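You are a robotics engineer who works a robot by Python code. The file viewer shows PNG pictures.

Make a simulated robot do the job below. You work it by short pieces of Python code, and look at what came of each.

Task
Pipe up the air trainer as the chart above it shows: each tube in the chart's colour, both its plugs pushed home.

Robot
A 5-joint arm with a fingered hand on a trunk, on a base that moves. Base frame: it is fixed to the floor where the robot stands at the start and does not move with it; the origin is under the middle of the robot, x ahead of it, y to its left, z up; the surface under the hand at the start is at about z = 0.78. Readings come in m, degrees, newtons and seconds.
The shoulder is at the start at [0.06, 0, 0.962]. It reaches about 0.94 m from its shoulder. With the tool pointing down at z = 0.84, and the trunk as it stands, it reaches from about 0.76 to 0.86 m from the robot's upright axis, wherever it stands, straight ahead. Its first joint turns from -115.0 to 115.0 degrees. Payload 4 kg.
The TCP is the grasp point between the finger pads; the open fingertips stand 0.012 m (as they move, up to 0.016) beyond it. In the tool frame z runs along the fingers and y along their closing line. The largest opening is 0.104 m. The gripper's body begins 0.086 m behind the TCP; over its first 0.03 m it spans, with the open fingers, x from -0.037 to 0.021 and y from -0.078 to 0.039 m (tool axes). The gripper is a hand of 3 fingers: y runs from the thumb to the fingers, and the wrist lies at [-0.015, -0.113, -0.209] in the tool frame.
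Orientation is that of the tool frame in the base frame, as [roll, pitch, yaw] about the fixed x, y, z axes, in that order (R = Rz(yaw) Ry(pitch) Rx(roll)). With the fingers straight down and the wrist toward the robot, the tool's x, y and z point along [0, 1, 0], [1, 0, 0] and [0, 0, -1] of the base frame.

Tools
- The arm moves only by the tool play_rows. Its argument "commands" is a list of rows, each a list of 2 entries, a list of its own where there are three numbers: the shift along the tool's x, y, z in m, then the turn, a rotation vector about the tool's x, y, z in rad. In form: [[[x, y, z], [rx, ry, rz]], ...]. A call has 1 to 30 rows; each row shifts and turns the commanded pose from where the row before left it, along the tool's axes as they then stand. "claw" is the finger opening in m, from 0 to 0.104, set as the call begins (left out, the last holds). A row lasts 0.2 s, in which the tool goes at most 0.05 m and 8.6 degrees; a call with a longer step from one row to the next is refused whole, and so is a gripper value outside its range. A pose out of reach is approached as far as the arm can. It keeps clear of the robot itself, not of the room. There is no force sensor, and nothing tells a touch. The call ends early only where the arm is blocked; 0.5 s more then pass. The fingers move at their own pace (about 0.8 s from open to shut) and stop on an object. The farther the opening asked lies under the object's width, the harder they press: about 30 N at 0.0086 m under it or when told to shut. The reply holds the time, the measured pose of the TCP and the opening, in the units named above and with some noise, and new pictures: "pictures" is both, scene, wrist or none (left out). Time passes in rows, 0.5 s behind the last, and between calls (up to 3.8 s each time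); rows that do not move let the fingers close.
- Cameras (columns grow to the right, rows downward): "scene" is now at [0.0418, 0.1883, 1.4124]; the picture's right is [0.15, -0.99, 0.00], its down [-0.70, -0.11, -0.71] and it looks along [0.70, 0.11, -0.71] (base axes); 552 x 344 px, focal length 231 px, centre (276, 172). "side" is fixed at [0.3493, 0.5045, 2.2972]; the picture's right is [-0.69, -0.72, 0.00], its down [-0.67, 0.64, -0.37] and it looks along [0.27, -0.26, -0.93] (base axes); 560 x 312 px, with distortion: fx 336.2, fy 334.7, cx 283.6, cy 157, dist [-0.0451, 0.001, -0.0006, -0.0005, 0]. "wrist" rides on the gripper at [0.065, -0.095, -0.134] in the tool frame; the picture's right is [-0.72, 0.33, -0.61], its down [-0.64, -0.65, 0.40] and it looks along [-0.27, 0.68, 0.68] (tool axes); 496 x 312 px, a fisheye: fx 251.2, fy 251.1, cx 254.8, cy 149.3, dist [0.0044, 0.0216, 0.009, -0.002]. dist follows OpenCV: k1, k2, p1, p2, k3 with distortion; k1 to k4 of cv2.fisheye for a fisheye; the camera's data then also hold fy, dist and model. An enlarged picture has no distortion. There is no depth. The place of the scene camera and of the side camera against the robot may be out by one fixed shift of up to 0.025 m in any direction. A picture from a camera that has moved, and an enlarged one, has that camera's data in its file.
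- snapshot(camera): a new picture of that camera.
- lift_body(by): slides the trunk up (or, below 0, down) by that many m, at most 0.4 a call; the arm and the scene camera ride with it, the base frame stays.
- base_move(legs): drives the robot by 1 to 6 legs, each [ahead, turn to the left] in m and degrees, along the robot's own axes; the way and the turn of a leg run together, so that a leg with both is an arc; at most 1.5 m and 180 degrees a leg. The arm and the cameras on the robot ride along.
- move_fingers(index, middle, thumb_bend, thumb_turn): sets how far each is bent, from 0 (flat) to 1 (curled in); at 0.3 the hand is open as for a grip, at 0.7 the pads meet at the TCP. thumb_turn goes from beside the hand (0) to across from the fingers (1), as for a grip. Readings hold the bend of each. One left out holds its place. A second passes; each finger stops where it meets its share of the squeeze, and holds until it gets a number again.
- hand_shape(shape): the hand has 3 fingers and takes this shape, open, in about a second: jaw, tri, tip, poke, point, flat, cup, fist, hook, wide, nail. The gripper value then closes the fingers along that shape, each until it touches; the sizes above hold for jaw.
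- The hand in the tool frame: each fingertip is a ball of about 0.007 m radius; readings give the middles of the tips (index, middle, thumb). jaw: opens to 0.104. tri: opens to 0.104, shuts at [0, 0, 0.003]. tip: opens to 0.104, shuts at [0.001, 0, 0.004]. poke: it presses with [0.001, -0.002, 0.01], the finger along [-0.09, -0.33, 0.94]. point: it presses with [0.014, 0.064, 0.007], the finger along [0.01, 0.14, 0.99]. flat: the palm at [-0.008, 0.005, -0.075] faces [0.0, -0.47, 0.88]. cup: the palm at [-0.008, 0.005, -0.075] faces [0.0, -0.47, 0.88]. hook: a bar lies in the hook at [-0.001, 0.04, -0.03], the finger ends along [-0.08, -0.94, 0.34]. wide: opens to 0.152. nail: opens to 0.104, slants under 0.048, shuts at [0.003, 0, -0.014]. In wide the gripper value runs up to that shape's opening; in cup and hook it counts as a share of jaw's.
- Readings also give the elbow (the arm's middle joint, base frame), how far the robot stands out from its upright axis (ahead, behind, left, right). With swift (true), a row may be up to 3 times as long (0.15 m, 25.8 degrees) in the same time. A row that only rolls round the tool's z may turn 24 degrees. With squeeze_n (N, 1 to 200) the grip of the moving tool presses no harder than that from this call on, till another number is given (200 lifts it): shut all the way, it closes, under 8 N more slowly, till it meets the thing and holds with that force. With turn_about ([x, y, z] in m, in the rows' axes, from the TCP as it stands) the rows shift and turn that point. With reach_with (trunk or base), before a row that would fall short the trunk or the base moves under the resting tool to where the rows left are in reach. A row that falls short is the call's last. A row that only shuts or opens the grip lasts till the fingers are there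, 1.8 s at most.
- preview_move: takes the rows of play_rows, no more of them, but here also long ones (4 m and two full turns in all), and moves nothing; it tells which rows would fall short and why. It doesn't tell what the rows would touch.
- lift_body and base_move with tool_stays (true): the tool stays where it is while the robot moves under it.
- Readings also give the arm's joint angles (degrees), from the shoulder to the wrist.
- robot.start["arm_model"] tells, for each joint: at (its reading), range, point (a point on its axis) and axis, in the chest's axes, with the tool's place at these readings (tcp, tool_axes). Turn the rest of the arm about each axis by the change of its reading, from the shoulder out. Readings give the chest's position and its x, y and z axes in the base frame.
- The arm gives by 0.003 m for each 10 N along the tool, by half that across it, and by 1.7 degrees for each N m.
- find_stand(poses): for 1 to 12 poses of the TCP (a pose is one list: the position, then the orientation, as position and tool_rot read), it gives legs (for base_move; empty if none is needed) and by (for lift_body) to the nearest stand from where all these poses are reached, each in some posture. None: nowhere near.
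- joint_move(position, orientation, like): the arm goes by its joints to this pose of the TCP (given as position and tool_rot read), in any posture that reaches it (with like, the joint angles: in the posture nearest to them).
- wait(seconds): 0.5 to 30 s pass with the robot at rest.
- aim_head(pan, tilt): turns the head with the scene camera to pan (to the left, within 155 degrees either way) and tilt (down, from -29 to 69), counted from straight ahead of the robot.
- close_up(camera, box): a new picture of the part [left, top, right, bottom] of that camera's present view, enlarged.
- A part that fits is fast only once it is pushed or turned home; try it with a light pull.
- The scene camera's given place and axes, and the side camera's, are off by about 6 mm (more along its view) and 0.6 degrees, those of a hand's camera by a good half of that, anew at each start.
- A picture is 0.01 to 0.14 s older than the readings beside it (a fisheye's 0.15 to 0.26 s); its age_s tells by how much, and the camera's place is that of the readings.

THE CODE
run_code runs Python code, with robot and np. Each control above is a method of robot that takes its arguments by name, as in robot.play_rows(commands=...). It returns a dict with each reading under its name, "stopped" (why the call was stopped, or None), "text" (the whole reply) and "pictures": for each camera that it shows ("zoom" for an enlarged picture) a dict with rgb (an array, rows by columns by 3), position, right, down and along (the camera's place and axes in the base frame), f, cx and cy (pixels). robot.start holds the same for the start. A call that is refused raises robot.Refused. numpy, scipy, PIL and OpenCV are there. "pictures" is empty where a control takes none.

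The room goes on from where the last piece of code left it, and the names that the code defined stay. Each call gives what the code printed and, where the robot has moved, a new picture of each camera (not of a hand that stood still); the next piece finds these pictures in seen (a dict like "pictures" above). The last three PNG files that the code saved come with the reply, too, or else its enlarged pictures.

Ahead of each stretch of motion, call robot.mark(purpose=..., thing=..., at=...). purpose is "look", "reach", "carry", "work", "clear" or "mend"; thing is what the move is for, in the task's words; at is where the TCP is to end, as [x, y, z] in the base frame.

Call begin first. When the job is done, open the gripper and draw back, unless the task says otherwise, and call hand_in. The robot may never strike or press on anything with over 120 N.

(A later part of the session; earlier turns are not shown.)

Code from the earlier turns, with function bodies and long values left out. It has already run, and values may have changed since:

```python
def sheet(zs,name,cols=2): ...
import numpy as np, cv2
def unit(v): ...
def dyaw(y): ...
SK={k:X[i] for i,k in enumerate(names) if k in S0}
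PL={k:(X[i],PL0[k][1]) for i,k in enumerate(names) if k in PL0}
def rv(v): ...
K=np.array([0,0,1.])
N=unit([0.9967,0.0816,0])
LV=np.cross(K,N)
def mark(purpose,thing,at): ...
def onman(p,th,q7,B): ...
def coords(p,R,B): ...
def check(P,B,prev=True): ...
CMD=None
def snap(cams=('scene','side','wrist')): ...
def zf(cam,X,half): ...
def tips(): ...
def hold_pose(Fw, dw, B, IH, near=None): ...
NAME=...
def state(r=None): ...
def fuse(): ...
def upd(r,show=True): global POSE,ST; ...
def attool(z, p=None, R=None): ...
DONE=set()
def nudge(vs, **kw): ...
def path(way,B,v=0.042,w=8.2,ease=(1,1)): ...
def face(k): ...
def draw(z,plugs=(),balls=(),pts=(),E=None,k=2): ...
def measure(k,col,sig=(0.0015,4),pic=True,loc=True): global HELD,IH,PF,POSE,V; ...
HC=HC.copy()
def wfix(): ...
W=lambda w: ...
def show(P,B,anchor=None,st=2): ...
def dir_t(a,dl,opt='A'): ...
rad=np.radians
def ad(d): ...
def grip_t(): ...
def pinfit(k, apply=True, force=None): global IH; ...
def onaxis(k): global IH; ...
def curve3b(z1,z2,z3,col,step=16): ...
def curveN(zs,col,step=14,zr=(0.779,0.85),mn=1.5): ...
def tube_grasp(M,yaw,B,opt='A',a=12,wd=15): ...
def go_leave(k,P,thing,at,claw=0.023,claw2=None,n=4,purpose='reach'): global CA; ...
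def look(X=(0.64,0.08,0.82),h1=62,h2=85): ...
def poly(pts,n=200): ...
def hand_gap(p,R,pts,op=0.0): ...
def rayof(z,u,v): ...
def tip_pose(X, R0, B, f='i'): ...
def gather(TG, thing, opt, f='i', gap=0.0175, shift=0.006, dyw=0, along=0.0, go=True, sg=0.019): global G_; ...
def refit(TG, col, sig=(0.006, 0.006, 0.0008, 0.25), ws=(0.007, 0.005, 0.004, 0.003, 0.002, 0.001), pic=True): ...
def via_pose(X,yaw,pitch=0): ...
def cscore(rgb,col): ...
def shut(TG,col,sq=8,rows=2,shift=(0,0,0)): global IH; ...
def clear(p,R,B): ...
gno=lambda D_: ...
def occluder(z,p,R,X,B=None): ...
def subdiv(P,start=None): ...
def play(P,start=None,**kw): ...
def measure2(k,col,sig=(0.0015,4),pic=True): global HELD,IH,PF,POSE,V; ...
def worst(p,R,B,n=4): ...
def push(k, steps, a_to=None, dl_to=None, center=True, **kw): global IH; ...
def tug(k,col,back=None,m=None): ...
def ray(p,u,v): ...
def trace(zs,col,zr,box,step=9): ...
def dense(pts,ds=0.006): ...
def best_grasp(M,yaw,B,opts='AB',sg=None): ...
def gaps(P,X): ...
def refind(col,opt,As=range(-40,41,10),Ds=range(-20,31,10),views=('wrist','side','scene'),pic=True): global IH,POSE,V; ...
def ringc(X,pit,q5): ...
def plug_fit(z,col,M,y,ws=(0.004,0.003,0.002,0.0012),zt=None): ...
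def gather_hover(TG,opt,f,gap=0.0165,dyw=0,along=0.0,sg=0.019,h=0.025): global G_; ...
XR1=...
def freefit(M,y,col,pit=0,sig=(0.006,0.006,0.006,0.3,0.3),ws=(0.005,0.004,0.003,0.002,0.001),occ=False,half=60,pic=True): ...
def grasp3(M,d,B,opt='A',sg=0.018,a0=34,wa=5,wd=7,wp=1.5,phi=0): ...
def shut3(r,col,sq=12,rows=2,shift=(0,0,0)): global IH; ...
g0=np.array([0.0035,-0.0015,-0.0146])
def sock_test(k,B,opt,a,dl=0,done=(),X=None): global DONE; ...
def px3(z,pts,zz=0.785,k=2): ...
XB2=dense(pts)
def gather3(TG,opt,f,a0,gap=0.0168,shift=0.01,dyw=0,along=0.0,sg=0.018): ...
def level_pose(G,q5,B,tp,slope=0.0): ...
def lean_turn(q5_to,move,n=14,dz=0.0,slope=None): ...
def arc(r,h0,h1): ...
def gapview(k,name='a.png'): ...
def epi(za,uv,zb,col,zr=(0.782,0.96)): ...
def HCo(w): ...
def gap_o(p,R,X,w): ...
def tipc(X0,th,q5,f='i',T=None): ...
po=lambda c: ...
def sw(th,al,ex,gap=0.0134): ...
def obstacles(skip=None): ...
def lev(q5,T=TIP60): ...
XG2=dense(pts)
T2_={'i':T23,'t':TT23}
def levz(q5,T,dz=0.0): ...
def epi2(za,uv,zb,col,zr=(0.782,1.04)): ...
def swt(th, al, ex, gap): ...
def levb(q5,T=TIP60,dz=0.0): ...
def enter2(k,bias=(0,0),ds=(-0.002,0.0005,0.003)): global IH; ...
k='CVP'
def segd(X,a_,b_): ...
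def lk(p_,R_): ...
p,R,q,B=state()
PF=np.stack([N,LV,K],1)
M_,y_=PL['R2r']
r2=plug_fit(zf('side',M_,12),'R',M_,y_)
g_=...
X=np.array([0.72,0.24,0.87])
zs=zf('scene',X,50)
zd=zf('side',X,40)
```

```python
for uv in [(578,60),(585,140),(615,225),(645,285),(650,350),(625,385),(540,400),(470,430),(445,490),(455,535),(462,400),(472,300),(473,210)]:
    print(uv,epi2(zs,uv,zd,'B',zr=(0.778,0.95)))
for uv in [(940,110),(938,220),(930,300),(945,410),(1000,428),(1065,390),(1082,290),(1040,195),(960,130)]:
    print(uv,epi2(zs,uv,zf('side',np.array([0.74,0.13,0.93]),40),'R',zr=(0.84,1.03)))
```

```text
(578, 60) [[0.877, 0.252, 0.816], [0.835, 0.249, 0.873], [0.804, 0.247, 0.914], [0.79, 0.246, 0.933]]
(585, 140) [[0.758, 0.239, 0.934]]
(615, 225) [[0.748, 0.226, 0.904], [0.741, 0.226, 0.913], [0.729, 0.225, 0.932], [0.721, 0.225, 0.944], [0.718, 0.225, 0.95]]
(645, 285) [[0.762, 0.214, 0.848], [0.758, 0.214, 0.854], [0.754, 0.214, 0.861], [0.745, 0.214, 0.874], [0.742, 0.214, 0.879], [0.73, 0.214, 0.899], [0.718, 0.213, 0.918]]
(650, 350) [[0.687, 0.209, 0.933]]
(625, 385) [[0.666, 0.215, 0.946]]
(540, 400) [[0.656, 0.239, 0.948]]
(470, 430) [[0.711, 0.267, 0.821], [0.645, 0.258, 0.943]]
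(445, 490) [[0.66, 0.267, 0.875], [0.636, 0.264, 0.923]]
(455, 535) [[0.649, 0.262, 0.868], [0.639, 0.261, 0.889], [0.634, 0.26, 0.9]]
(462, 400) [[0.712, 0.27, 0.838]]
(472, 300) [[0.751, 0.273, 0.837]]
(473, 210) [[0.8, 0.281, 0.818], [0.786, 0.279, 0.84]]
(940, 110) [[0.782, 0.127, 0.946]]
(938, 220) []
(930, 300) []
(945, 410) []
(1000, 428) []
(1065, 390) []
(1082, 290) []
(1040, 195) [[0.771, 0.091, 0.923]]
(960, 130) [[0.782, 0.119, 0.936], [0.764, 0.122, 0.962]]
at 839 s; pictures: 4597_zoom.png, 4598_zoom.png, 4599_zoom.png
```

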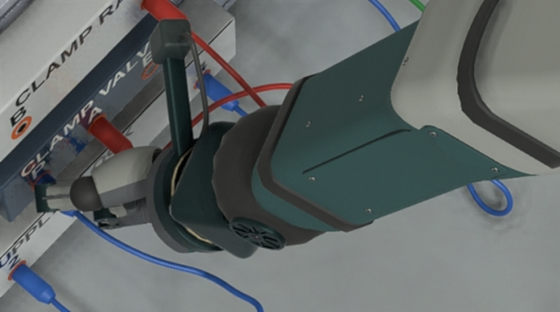

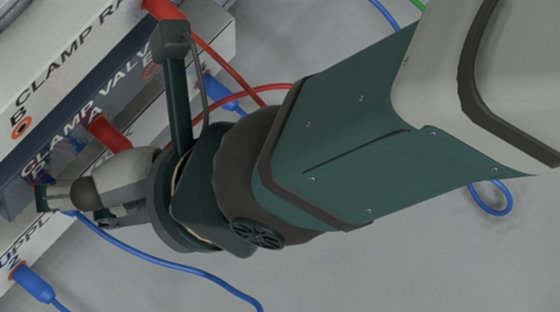

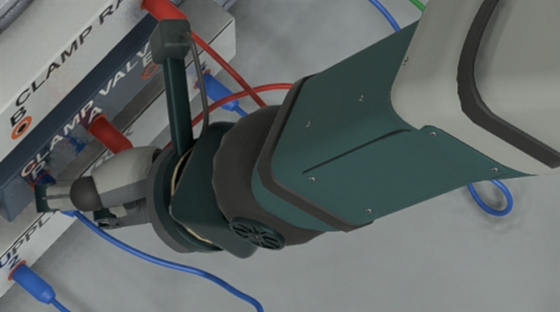

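```python
XB3=dense([SK['CVP']-N*0.03,(0.758,0.239,0.934),(0.729,0.225,0.932),(0.708,0.213,0.932),(0.687,0.209,0.933),(0.666,0.215,0.946),(0.656,0.239,0.948),(0.645,0.258,0.943),(0.636,0.264,0.923),(0.639,0.261,0.889),(0.655,0.264,0.865),(0.712,0.27,0.838),(0.751,0.273,0.837),SK['S2']-N*0.03])
XG1=dense([SK['VPV']-N*0.03,(0.77,-0.05,1.015),(0.72,-0.07,0.97),(0.69,-0.085,0.92),(0.68,-0.09,0.88),(0.70,-0.095,0.90),(0.73,-0.115,0.96),(0.78,-0.13,1.015),SK['CUP']-N*0.03])
TG=(np.array([0.6471,-0.3062,0.788]),rad(176.3)); p,R,q,B=state()
G_=grasp3(TG[0],dyaw(TG[1]),B,'B',0.018,31); cg=coords(G_[3],G_[4],B); print(G_[2].round(1),cg[:3].round(4),np.degrees(cg[3:]),np.degrees(G_[5]).round(0))
c0=coords(p,R,B); sh=lambda a,b,c,dp=0,dq=0:c0+np.r_[(N*a+LV*b+K*c)*1e-3,rad(dp),rad(dq)]
P0=path([c0,sh(-12,-4,8),sh(-25,-8,35),sh(-40,-13,80,0,-4)],B,v=0.022,ease=(1,0))
way=[sh(-40,-13,80,0,-4),W([0.745,0.205,1.075,150,118]),W([0.67,0.05,1.085,165,38]),W([0.62,-0.12,1.03,190,-45]),W([0.615,-0.25,0.92,215,-105]),cg+[0,0,0.03,0,0]]
P1=path(way,B,ease=(0,1)); P=[(p,onman(p,c0[3],c0[4],B))]+P0+P1
print(len(P0),len(P1)); print('R1',gaps(P,XR1)); print('B3',gaps(P,XB3)); print('XL',gaps(P,np.vstack([XG2,XB2,XG1]))); SKIP='CVP'; show(P,B,st=3); check(P,B); SKIP=None
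```

```text
[36.7  0.4 17.4] [ 0.6443 -0.3079  0.775 ] [ 229.8825 -128.5338] [  39.  103.   15.  112. -129.]
5 30
R1 [-1, 5, 1, 4, 8, 19, 16, 37, 52, 58, 67, 78, 92, 106, 120, 136, 151, 164, 177, 187, 196, 205, 215, 225, 235, 246, 254, 261, 270, 281, 294, 309, 325, 342, 355, 363]
B3 [-4, 0, 10, 17, 32, 51, 84, 115, 132, 142, 153, 161, 168, 178, 190, 204, 219, 233, 246, 257, 268, 278, 285, 292, 300, 309, 319, 330, 343, 358, 375, 394, 414, 435, 451, 459]
XL [45, 48, 61, 81, 101, 119, 116, 115, 108, 98, 91, 85, 82, 82, 82, 79, 75, 72, 71, 71, 73, 68, 63, 60, 59, 59, 60, 57, 58, 65, 76, 92, 109, 132, 148, 156]
[0.818 0.253 0.927] [-22.  40. 115.  -6. 148.] [0.11  0.005] head 4 pitch 0 
[0.792 0.243 0.967] [-22.  32. 122.  -5. 148.] [0.15  0.009] head 4 pitch 0 
[0.766 0.227 1.038] [-21.  18. 127.   4. 135.] [0.226 0.036] head 14 pitch 2 
[0.732 0.187 1.078] [-16.   7. 132.  12. 107.] [0.278 0.052] head 34 pitch -1 
[0.702 0.13  1.083] [ -9.   2. 133.  21.  77.] [0.293 0.084] head 53 pitch -12 
[0.676 0.066 1.085] [ -1.   1. 130.  32.  46.] [0.299 0.091] head 74 pitch -25 
[0.653 0.005 1.079] [  7.   4. 126.  41.  15.] [0.291 0.097] head 100 pitch -32 
[ 0.632 -0.056  1.059] [ 14.  11. 121.  47. -15.] [0.265 0.095] head 128 pitch -29 
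[ 0.62  -0.117  1.031] [ 21.  21. 114.  54. -44.] [0.233 0.102] head 151 pitch -19 
[ 0.617 -0.176  0.995] [ 27.  33. 104.  62. -72.] [0.197 0.096] head 170 pitch -10 
[ 0.615 -0.235  0.938] [ 33.  49.  90.  73. -99.] [0.147 0.098] head -174 pitch -4 
[ 0.633 -0.291  0.844] [  38.   75.   58.   92. -122.] [0.065 0.108] head -162 pitch -6 
[ 0.644 -0.308  0.805] [  39.   92.   32.  106. -129.] [0.03  0.112] head -159 pitch -7 
rows 36 min table 0.030 panel 0.004 far 0.000 qmin [ -22.    1.   32.   -7. -129.] qmax [ 39.  92. 133. 106. 148.]
every row is in reach
at 839 s; pictures: scene, wrist, side
```

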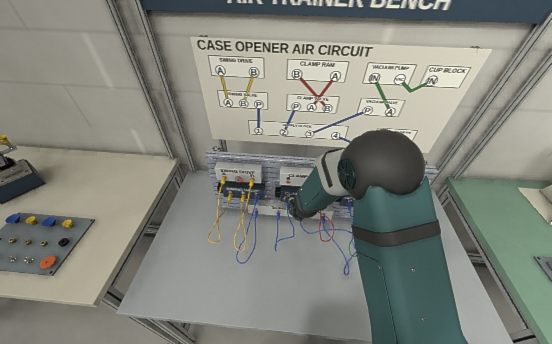

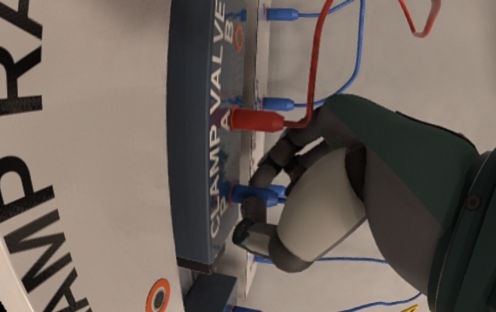

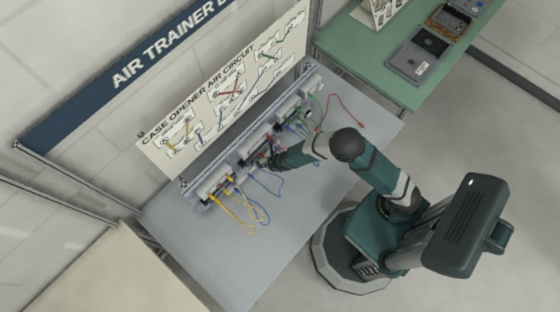

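```python
SKIP='CVP'; ok=check(P[:7],B); SKIP=None
if ok:
    mark('clear','plug in socket '+NAME['CVP'],P[6][0]); play(P[:7],start=P[0],claw=0.023,squeeze_n=12); PREST=P[7:]; PST=P[6]
```

```text
rows 7 min table 0.110 panel 0.004 far 0.000 qmin [-22.  18. 115.  -7. 135.] qmax [-21.  40. 127.   4. 148.]
every row is in reach
  t 841.4 p [0.7618 0.2277 1.0355] q [-21.  18. 128.   4. 135.] sep 39.2 give mm [-1.3  1.  -2.3]
at 841 s; pictures: scene, wrist, side
```

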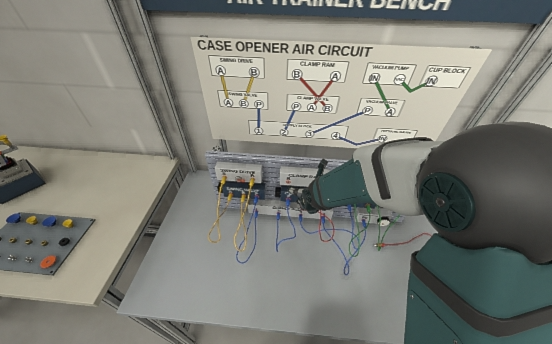

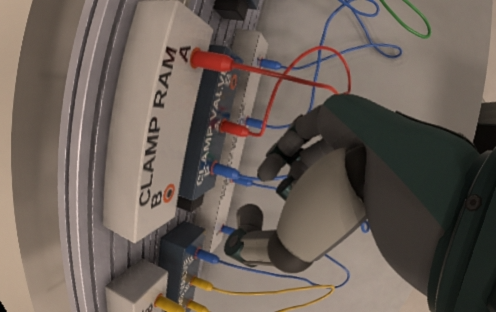

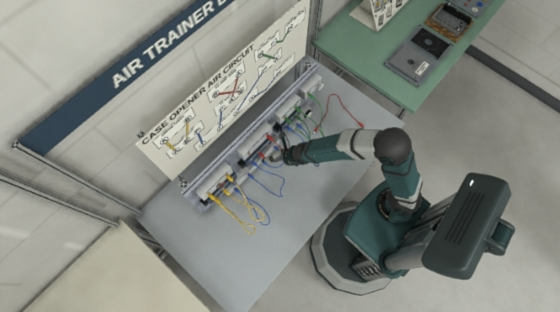

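```python
snap(); POSE=fuse(); X=np.array([0.765,0.14,0.93]); ZW1=attool(zf('wrist',X,75)); ZD1=zf('side',X,34); ZS1=zf('scene',X,50)
sheet([draw(ZW1,k=2)],'a.png',1); sheet([draw(ZD1,k=2)],'b.png',1); sheet([draw(ZS1,k=2)],'c.png',1)
```

```text
at 841 s; pictures: a.png, b.png, c.png
```

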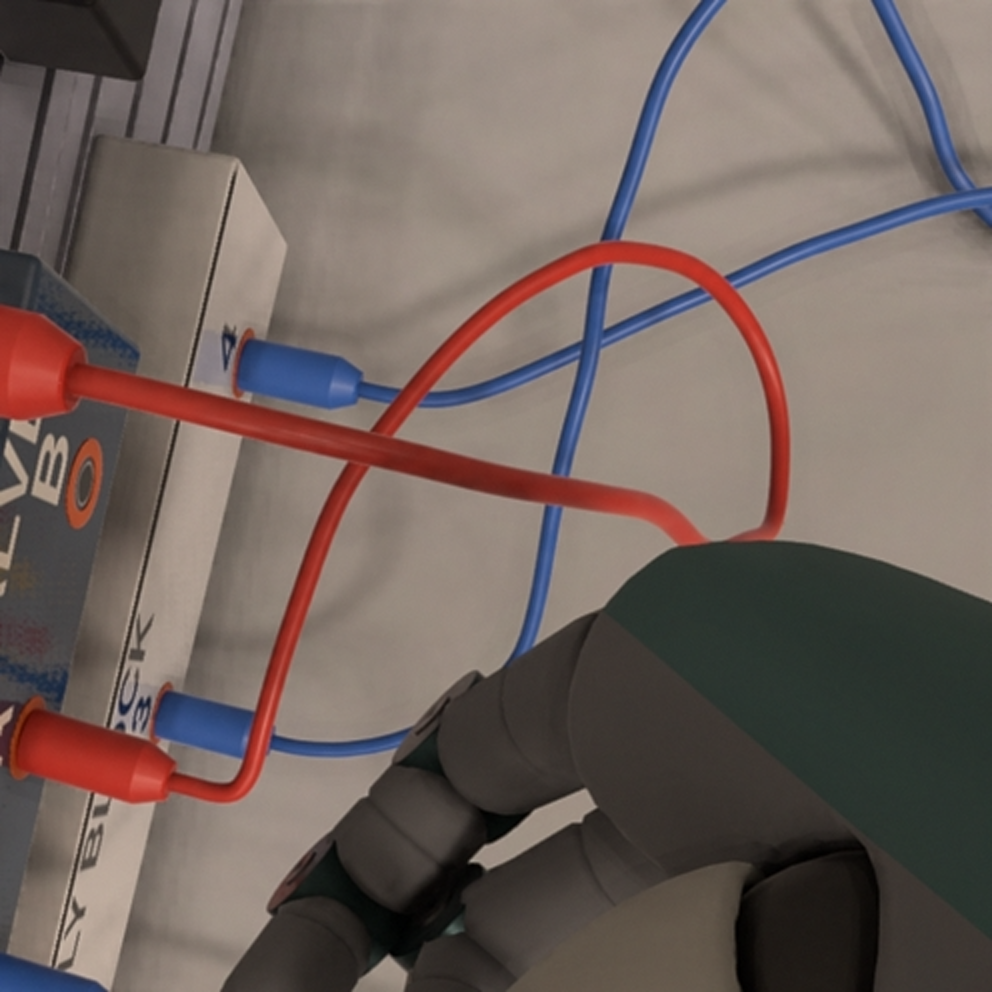

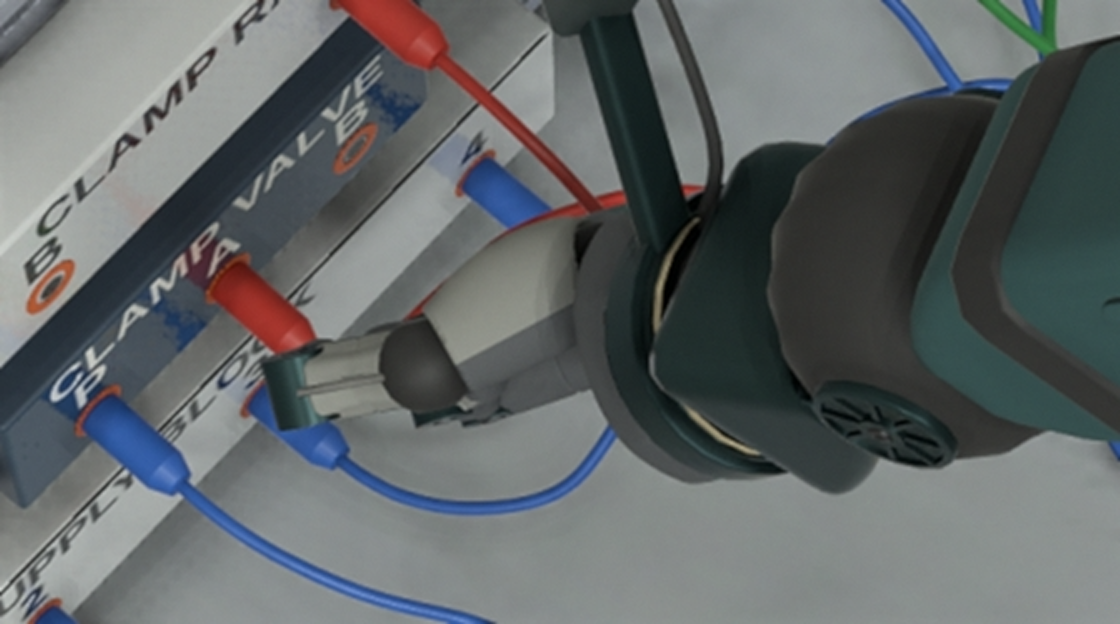

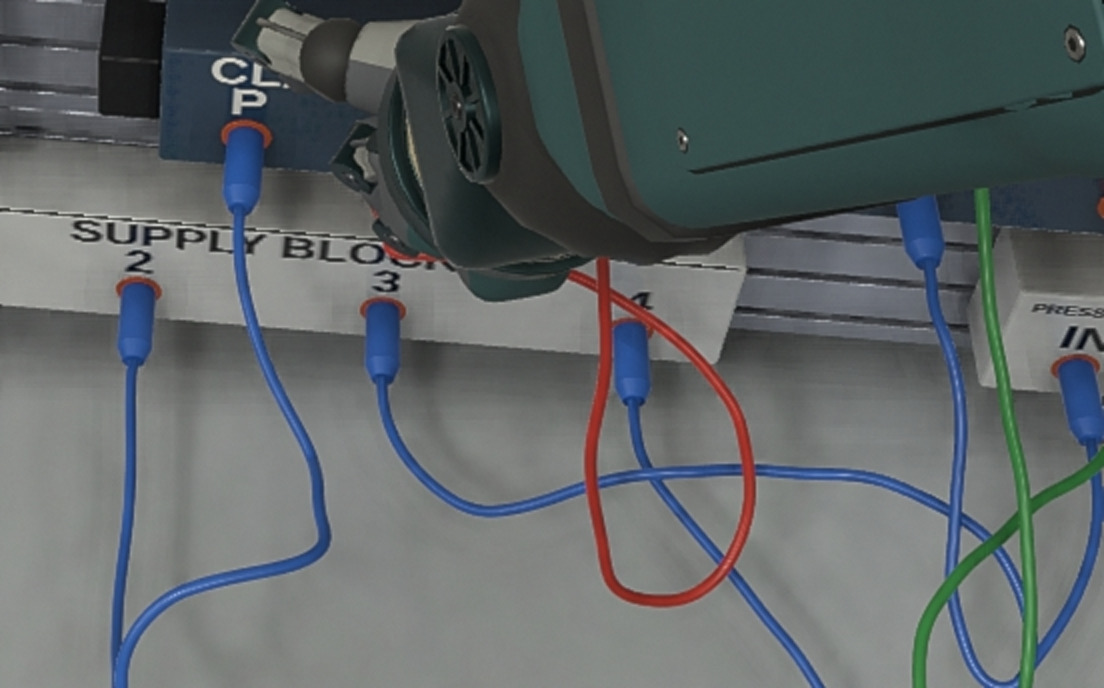

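```python
pts=[(200,790),(240,788),(262,720),(300,610),(335,505),(390,420),(470,325),(545,275),(615,252),(690,265),(745,320),(778,420),(775,515),(700,540),(650,505),(520,485),(350,445),(200,405),(90,382)]
for uv in pts:
    print(uv,'scene',epi2(ZW1,uv,ZS1,'R',zr=(0.83,1.04)),'side',epi2(ZW1,uv,ZD1,'R',zr=(0.83,1.04)))
print(ZW1['position'],ZS1['position'])
```

```text
(200, 790) scene [] side []
(240, 788) scene [[0.787, 0.194, 0.936]] side []
(262, 720) scene [] side []
(300, 610) scene [] side []
(335, 505) scene [] side []
(390, 420) scene [[0.786, 0.119, 0.917], [0.783, 0.122, 0.936]] side [[0.782, 0.123, 0.941], [0.772, 0.132, 0.998]]
(470, 325) scene [[0.775, 0.101, 0.929]] side []
(545, 275) scene [[0.766, 0.088, 0.923]] side [[0.765, 0.091, 0.932]]
(615, 252) scene [[0.759, 0.068, 0.879], [0.758, 0.07, 0.885], [0.756, 0.081, 0.922]] side []
(690, 265) scene [[0.743, 0.071, 0.891], [0.742, 0.088, 0.948]] side []
(745, 320) scene [[0.729, 0.074, 0.879], [0.732, 0.102, 0.979]] side []
(778, 420) scene [[0.715, 0.09, 0.872], [0.725, 0.12, 1.005]] side []
(775, 515) scene [[0.709, 0.11, 0.882], [0.721, 0.131, 1.007], [0.722, 0.133, 1.018]] side []
(700, 540) scene [[0.723, 0.123, 0.913], [0.725, 0.127, 0.943], [0.729, 0.137, 1.014]] side []
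(650, 505) scene [[0.733, 0.111, 0.858], [0.735, 0.127, 0.959], [0.735, 0.13, 0.978], [0.735, 0.132, 0.993], [0.736, 0.133, 1.001], [0.736, 0.135, 1.013]] side []
(520, 485) scene [[0.764, 0.112, 0.838], [0.762, 0.116, 0.863], [0.759, 0.121, 0.902], [0.754, 0.132, 0.979], [0.753, 0.134, 0.991]] side [[0.75, 0.139, 1.027]]
(350, 445) scene [[0.808, 0.114, 0.83], [0.789, 0.128, 0.932]] side [[0.771, 0.14, 1.027], [0.769, 0.142, 1.036]]
(200, 405) scene [[0.838, 0.12, 0.865]] side [[0.787, 0.142, 1.036]]
(90, 382) scene [] side [[0.8, 0.144, 1.038]]
[0.7384 0.1631 1.1973] [0.2801 0.2083 1.62  ]
at 841 s; pictures: none, as the robot has not moved
```

```python
XR1o=XR1.copy()
XR1n=dense([(0.787,0.194,0.936),(0.786,0.16,0.936),(0.783,0.122,0.936),(0.775,0.101,0.929),(0.766,0.088,0.923),(0.756,0.078,0.912),(0.743,0.071,0.891),(0.729,0.074,0.879),(0.715,0.09,0.872),(0.709,0.11,0.882),(0.723,0.123,0.915),(0.735,0.128,0.959),(0.754,0.132,0.985),(0.775,0.137,1.012),(0.792,0.139,1.026)])
A1=XR1n[0]; ax=unit(np.array([0.792,0.139,1.026])-A1); rot=lambda X,th:A1+(X-A1)@rv(ax*rad(-th)).T
from scipy.spatial import cKDTree
g,sg=grip_t(); g=g0
for th in (0,20,30,40,50,60,70,80,90):
    X=rot(XR1n,th); d=cKDTree(XR1o).query(X)[0]
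    o=[]
    for a in (36,44):
        n=dir_t(a,-2,'B'); o.append([round(hand_gap(*hold_pose(SK['CVB']-N*(b+0.016),N,B,(g0,n)),X)[0]*1000) for b in (0,0.028)])
    axis=np.array([SK['CVB']-N*t for t in np.linspace(0,0.12,25)])
    print(th,'to old %.0f'%(d.mean()*1000),'hand',o,'axis %.0f'%(cKDTree(X).query(axis)[0].min()*1000),'B3 %.0f'%(cKDTree(XB3).query(X)[0].min()*1000),'B2 %.0f'%(cKDTree(XB2).query(X)[0].min()*1000),X[[12,17,24,31,40]].round(3).tolist())
```

```text
0 to old 36 hand [[-5, -12], [-8, -10]] axis 3 B3 50 B2 16 [[0.783, 0.122, 0.936], [0.772, 0.096, 0.927], [0.749, 0.073, 0.901], [0.721, 0.08, 0.874], [0.715, 0.118, 0.897]]
20 to old 23 hand [[0, -13], [-1, -11]] axis 5 B3 50 B2 56 [[0.762, 0.126, 0.94], [0.743, 0.105, 0.934], [0.71, 0.09, 0.913], [0.681, 0.105, 0.892], [0.69, 0.143, 0.914]]
30 to old 21 hand [[2, -7], [3, -5]] axis 8 B3 50 B2 68 [[0.753, 0.131, 0.943], [0.73, 0.112, 0.939], [0.694, 0.102, 0.922], [0.666, 0.122, 0.903], [0.682, 0.158, 0.923]]
40 to old 25 hand [[4, 0], [6, 3]] axis 12 B3 36 B2 79 [[0.745, 0.137, 0.947], [0.719, 0.122, 0.946], [0.681, 0.117, 0.932], [0.654, 0.141, 0.915], [0.677, 0.174, 0.933]]
50 to old 28 hand [[5, 6], [9, 10]] axis 17 B3 20 B2 89 [[0.738, 0.143, 0.952], [0.71, 0.132, 0.953], [0.67, 0.134, 0.942], [0.646, 0.161, 0.928], [0.676, 0.191, 0.944]]
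60 to old 33 hand [[6, 11], [11, 16]] axis 25 B3 6 B2 89 [[0.733, 0.151, 0.957], [0.704, 0.145, 0.961], [0.664, 0.152, 0.954], [0.643, 0.182, 0.941], [0.678, 0.207, 0.954]]
70 to old 40 hand [[7, 16], [12, 22]] axis 34 B3 7 B2 89 [[0.729, 0.16, 0.962], [0.7, 0.157, 0.969], [0.661, 0.17, 0.965], [0.643, 0.204, 0.954], [0.683, 0.223, 0.963]]
80 to old 49 hand [[8, 21], [13, 23]] axis 42 B3 16 B2 89 [[0.727, 0.169, 0.968], [0.699, 0.171, 0.977], [0.662, 0.189, 0.977], [0.649, 0.225, 0.967], [0.691, 0.238, 0.972]]
90 to old 58 hand [[8, 22], [14, 24]] axis 48 B3 31 B2 89 [[0.728, 0.178, 0.973], [0.701, 0.184, 0.985], [0.667, 0.208, 0.988], [0.658, 0.245, 0.979], [0.702, 0.252, 0.98]]
at 841 s; pictures: none, as the robot has not moved
```

```python
p,R,q,B=state(); TI=T2_['i']; TTh=T2_['t']; mid=(TI+TTh)/2
i0=18; tan=unit(XR1n[i0-1]-XR1n[i0+1]); print(XR1n[i0].round(3),tan.round(2),np.degrees(np.arctan2(tan[1],tan[0])))
def fork(th,pit,q5,off):   # off: the strand's place on the closing line (toward the index is +)
    return tipc(rot(XR1n,th)[i0],pit,q5,T=mid+np.array([0,off,-0.006]))
WS=[(0,135,45,0.0),(15,136,52,0.009),(32,137,60,0.010),(48,138,68,0.010),(64,139,76,0.010)]
for w in WS:
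    c=fork(*w); p_,R_=po(c); X=rot(XR1n,w[0]); far=np.vstack([X[:i0-4],X[i0+5:]]); cl=clear(p_,R_,B)
    print(w,c[:3].round(3),np.degrees(cl[2]).round(0),'panel %.3f'%cl[1],'loop',gap_o(p_,R_,far,0.023),'others',gap_o(p_,R_,np.vstack([XG2,XB2,XB3]),0.023),'y',(R_[:,1]).round(2),'z',R_[:,2].round(2))
cs=fork(*WS[0]); zt=po(cs)[1][:,2]
way=[coords(*CMD,B),W([0.735,0.17,1.05,143,100]),W([0.745,0.095,1.015,137,58]),cs-np.r_[zt*0.035,0,0],cs]
PA=path(way,B,v=0.035); print(gaps(PA,XR1n)); print(gaps(PA,np.vstack([XG2,XB2,XB3]))); show(PA,B); check(PA,B)
```

```text
[0.769 0.091 0.925] [0.56 0.73 0.39] 52.49965620152825
(0, 135, 45, 0.0) [0.772 0.098 0.906] [ -4.  38. 132. -35.  45.] panel 0.021 loop (8, 5) others (-5, 12) y [ 0.88 -0.48 -0.03] z [ 0.22  0.45 -0.87]
(15, 136, 52, 0.009) [0.741 0.111 0.913] [ -6.  35. 138. -37.  52.] panel 0.036 loop (8, 5) others (2, 11) y [ 0.85 -0.52 -0.09] z [ 0.22  0.51 -0.83]
(32, 137, 60, 0.01) [0.718 0.127 0.924] [ -8.  32. 142. -37.  60.] panel 0.060 loop (8, 8) others (15, 11) y [ 0.81 -0.56 -0.17] z [ 0.23  0.57 -0.79]
(48, 138, 68, 0.01) [0.702 0.146 0.937] [-11.  29. 144. -35.  68.] panel 0.084 loop (9, 8) others (31, 11) y [ 0.77 -0.59 -0.25] z [ 0.24  0.62 -0.74]
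(64, 139, 76, 0.01) [0.692 0.168 0.952] [-14.  26. 145. -32.  76.] panel 0.081 loop (9, 1) others (39, 5) y [ 0.73 -0.6  -0.33] z [ 0.24  0.67 -0.7 ]
[26, 27, 34, 34, 37, 41, 45, 51, 44, 32, 24, 8, 2]
[90, 100, 87, 74, 60, 47, 34, 21, 5, 2, -16, -10, -5]
[0.76  0.22  1.041] [-20.  17. 129.   3. 131.] [0.231 0.034] head 17 pitch 3 
[0.74  0.191 1.049] [-17.  12. 135.  -2. 113.] [0.245 0.035] head 30 pitch 5 
[0.735 0.157 1.049] [-12.  10. 139.  -7.  93.] [0.252 0.035] head 42 pitch 4 
[0.739 0.12  1.036] [ -7.  12. 140. -12.  73.] [0.249 0.038] head 52 pitch -1 
[0.747 0.091 1.005] [ -4.  17. 140. -20.  55.] [0.228 0.008] head 62 pitch -9 
[0.764 0.082 0.938] [ -3.  31. 136. -32.  45.] [0.165 0.013] head 67 pitch -14 
[0.772 0.098 0.906] [ -4.  38. 132. -35.  45.] [0.133 0.021] head 69 pitch -14 
[0.772 0.098 0.906] [ -4.  38. 132. -35.  45.] [0.133 0.021] head 69 pitch -14 
rows 13 min table 0.133 panel 0.008 far 0.000 qmin [-20.  10. 129. -35.  45.] qmax [ -3.  38. 140.   3. 131.]
every row is in reach
at 841 s; pictures: scene, wrist, side
```

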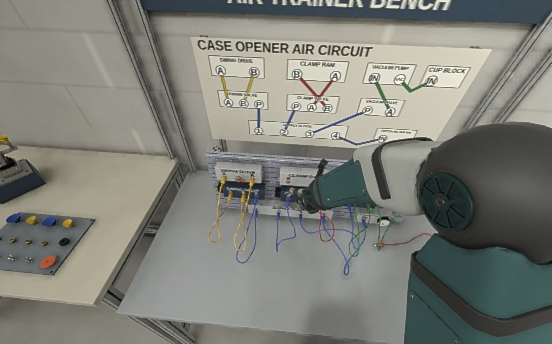

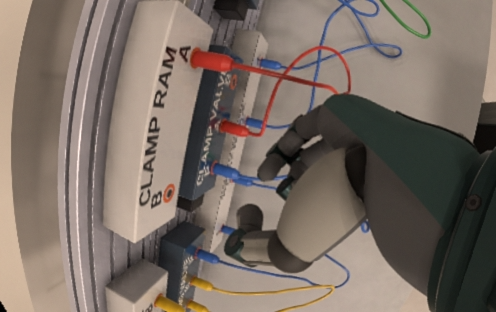

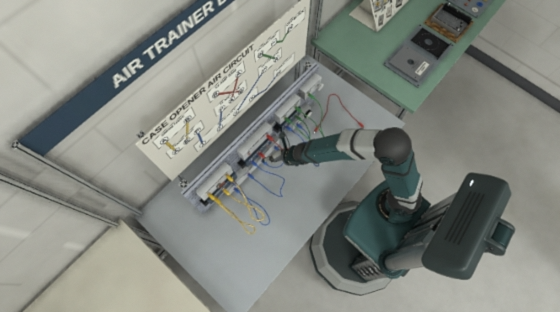

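```python
XO=np.vstack([XG2,XB2,XB3]); res=[]
for i0 in (14,16,18,20):
    for pit in (120,130,140,150):
        for q5 in (10,20,30,40):
            c=fork(0,pit,q5,0.0); p_,R_=po(c); far=np.vstack([XR1n[:i0-4],XR1n[i0+5:]]); m=[]
            for b in (0,0.02,0.04,0.06):
                pp=p_-R_[:,2]*b; cl=clear(pp,R_,B); m.append((gap_o(pp,R_,far,0.023)[0],gap_o(pp,R_,XO,0.023)[0],round(cl[1]*1000),np.degrees(cl[2][2])))
            m=np.array(m); res.append((m[:,:3].min(),i0,pit,q5,m[:,:3].min(0),round(m[:,3].max())))
for r_ in sorted(res,key=lambda r:-r[0])[:12]: print(r_)
```

```text
(np.float64(12.0), 16, 120, 10, array([12., 12., 16.]), 141)
(np.float64(11.0), 16, 130, 20, array([13., 11., 11.]), 137)
(np.float64(10.0), 16, 130, 10, array([12., 17., 10.]), 136)
(np.float64(9.0), 16, 120, 20, array([14.,  9., 17.]), 142)
(np.float64(9.0), 18, 130, 10, array([ 9.,  9., 17.]), 137)
(np.float64(9.0), 18, 140, 10, array([10.,  9., 12.]), 130)
(np.float64(8.0), 14, 120, 10, array([ 8., 21., 10.]), 140)
(np.float64(6.0), 16, 140, 20, array([12., 12.,  6.]), 130)
(np.float64(5.0), 14, 120, 20, array([ 5., 17., 11.]), 141)
(np.float64(5.0), 14, 130, 20, array([ 5., 21.,  5.]), 135)
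(np.float64(5.0), 18, 120, 10, array([ 8.,  5., 23.]), 142)
(np.float64(4.0), 14, 130, 10, array([ 9., 26.,  4.]), 135)
at 841 s; pictures: none, as the robot has not moved
```

```python
i0=16
WS=[(0,129,17,0.0),(16,132,25,0.009),(33,136,36,0.010),(49,140,48,0.010),(65,143,58,0.010)]
for w in WS:
    c=fork(*w); p_,R_=po(c); X=rot(XR1n,w[0]); far=np.vstack([X[:i0-4],X[i0+5:]]); cl=clear(p_,R_,B)
    print(w,c[:3].round(3),np.degrees(cl[2]).round(0),'panel %.3f'%cl[1],'loop',gap_o(p_,R_,far,0.023),'others',gap_o(p_,R_,XO,0.023),'y',(R_[:,1]).round(2),'tan',unit(X[i0-1]-X[i0+1]).round(2))
cs=fork(*WS[0]); zt=po(cs)[1][:,2]
way=[coords(*CMD,B),W([0.735,0.175,1.05,142,92]),W([0.742,0.105,1.025,133,36]),cs-np.r_[zt*0.05,0,0],cs]
PA=path(way,B,v=0.035); print(gaps(PA,XR1n)); print(gaps(PA,XO)); show(PA,B); check(PA,B)
```

```text
(0, 129, 17, 0.0) [0.78  0.102 0.909] [ -6.  38. 132. -41.  17.] panel 0.011 loop (14, 1) others (13, 12) y [ 0.97 -0.11  0.21] tan [0.45 0.82 0.34]
(16, 132, 25, 0.009) [0.748 0.111 0.913] [ -7.  35. 137. -40.  25.] panel 0.041 loop (11, 8) others (20, 11) y [ 0.97 -0.2   0.14] tan [0.68 0.69 0.25]
(33, 136, 36, 0.01) [0.725 0.126 0.922] [ -9.  32. 139. -35.  36.] panel 0.052 loop (10, 8) others (28, 11) y [ 0.95 -0.31  0.02] tan [0.86 0.5  0.12]
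(49, 140, 48, 0.01) [0.709 0.144 0.934] [-11.  28. 141. -29.  48.] panel 0.056 loop (8, 1) others (41, 11) y [ 0.91 -0.41 -0.12] tan [ 0.96  0.28 -0.02]
(65, 143, 58, 0.01) [0.7   0.165 0.948] [-14.  25. 141. -22.  58.] panel 0.056 loop (4, 1) others (39, 5) y [ 0.85 -0.47 -0.23] tan [ 0.99  0.05 -0.16]
[26, 24, 28, 34, 34, 34, 36, 40, 41, 43, 44, 43, 37, 27, 22, 6, 4]
[88, 97, 96, 87, 79, 73, 67, 61, 57, 51, 45, 39, 30, 26, 15, 13, 13]
[0.762 0.222 1.04 ] [-20.  17. 128.   3. 131.] [0.229 0.033] head 17 pitch 3 
[0.745 0.202 1.047] [-18.  13. 134.  -1. 114.] [0.243 0.03 ] head 30 pitch 5 
[0.735 0.18  1.05 ] [-15.  11. 137.  -5.  96.] [0.252 0.031] head 42 pitch 5 
[0.735 0.156 1.048] [-12.  10. 139.  -9.  78.] [0.259 0.031] head 54 pitch 1 
[0.737 0.132 1.042] [ -9.  11. 140. -13.  60.] [0.262 0.037] head 64 pitch -6 
[0.74  0.111 1.031] [ -6.  12. 140. -19.  43.] [0.257 0.041] head 72 pitch -15 
[0.75  0.098 1.005] [ -5.  18. 140. -27.  26.] [0.227 0.033] head 79 pitch -25 
[0.772 0.093 0.944] [ -5.  31. 135. -38.  17.] [0.163 0.018] head 83 pitch -31 
[0.78  0.102 0.909] [ -6.  38. 132. -41.  17.] [0.129 0.011] head 84 pitch -31 
[0.78  0.102 0.909] [ -6.  38. 132. -41.  17.] [0.129 0.011] head 84 pitch -31 
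rows 17 min table 0.129 panel 0.011 far 0.000 qmin [-20.  10. 128. -41.  17.] qmax [ -5.  38. 140.   3. 131.]
every row is in reach
at 841 s; pictures: scene, wrist, side
```

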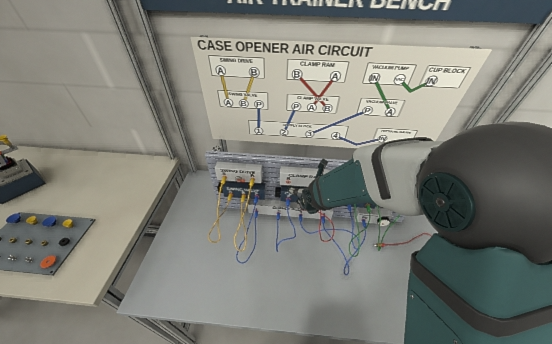

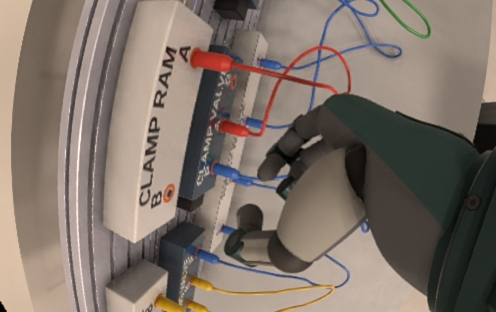

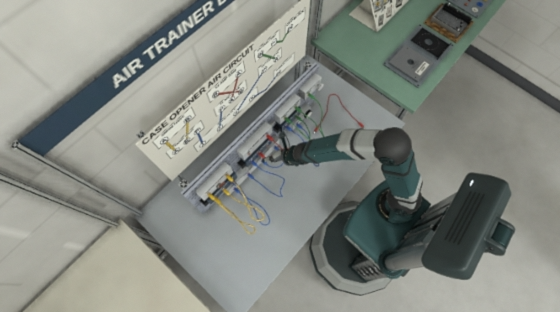

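```python
if check(PA,B):
    mark('mend','red tube bent in front of clamp valve B',PA[-1][0]); play(PA,start=CMD)
    upd(robot.wait(seconds=0.5),show=False); snap(); T=tips(); z=attool(zf('wrist',(T[0]+T[2])/2,70)); sheet([draw(z,pts=list(XR1n),balls=[(T[0],.007),(T[2],.007)],k=2)],'a.png',1); sheet([draw(zf('side',(T[0]+T[2])/2,24),pts=list(XR1n),k=2)],'b.png',1)
```

```text
rows 17 min table 0.129 panel 0.011 far 0.000 qmin [-20.  10. 128. -41.  17.] qmax [ -5.  38. 140.   3. 131.]
every row is in reach
  t 845.2 p [0.7766 0.1028 0.9066] q [ -6.  39. 132. -42.  17.] sep 39.2 give mm [ 0.3  0.8 -2.5]
at 846 s; pictures: scene, wrist, side, a.png, b.png
```

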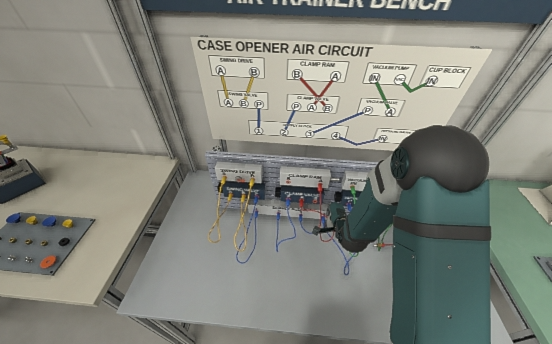

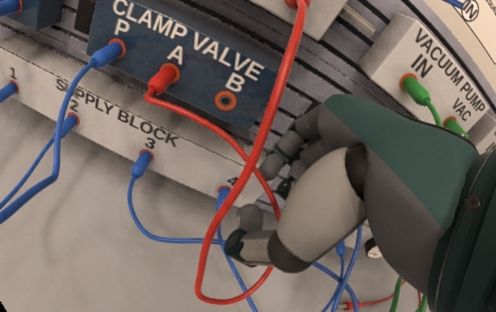

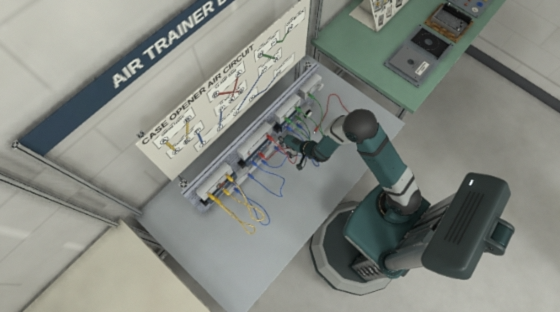

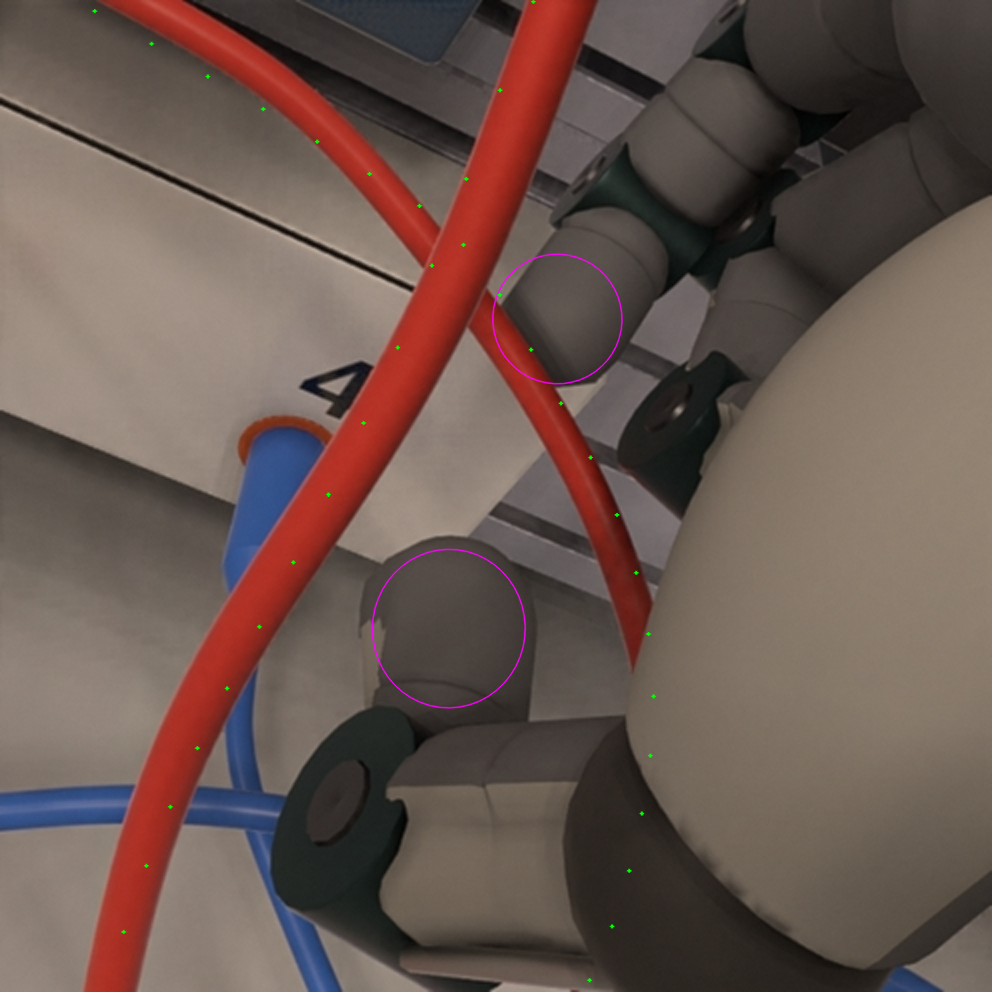

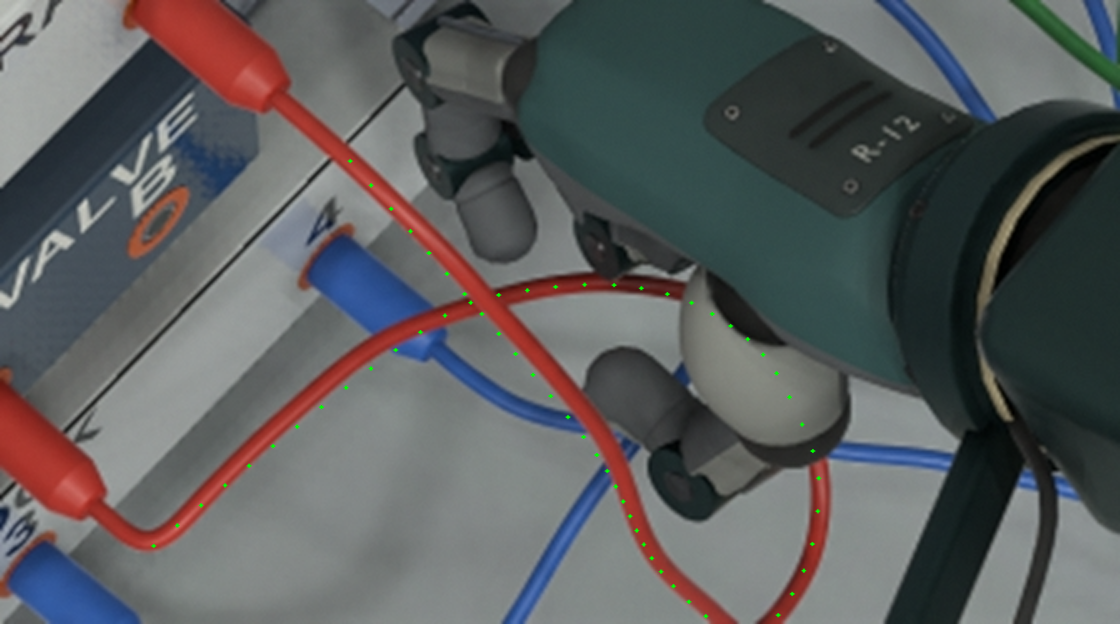

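```python
PB=path([coords(*CMD,B)]+[fork(*w) for w in WS[1:]],B,v=0.022)
if check(PB,B):
    mark('mend','red tube bent in front of clamp valve B',PB[-1][0]); play(PB,start=CMD)
    upd(robot.wait(seconds=0.5),show=False); snap(); T=tips(); X=rot(XR1n,63); z=attool(zf('wrist',(T[0]+T[2])/2+[0.02,0,0.02],100)); sheet([draw(z,pts=list(X),balls=[(T[0],.007),(T[2],.007)],k=2)],'a.png',1); sheet([draw(zf('side',np.array([0.73,0.18,0.96]),34),pts=list(X),k=2)],'b.png',1)
```

```text
rows 8 min table 0.130 panel 0.019 far 0.000 qmin [-14.  25. 133. -41.  19.] qmax [ -6.  38. 141. -22.  58.]
every row is in reach
  t 847.9 p [0.6971 0.1649 0.9458] q [-14.  25. 141. -23.  58.] sep 39.2 give mm [ 0.7  0.4 -1.7]
at 848 s; pictures: scene, wrist, side, a.png, b.png
```

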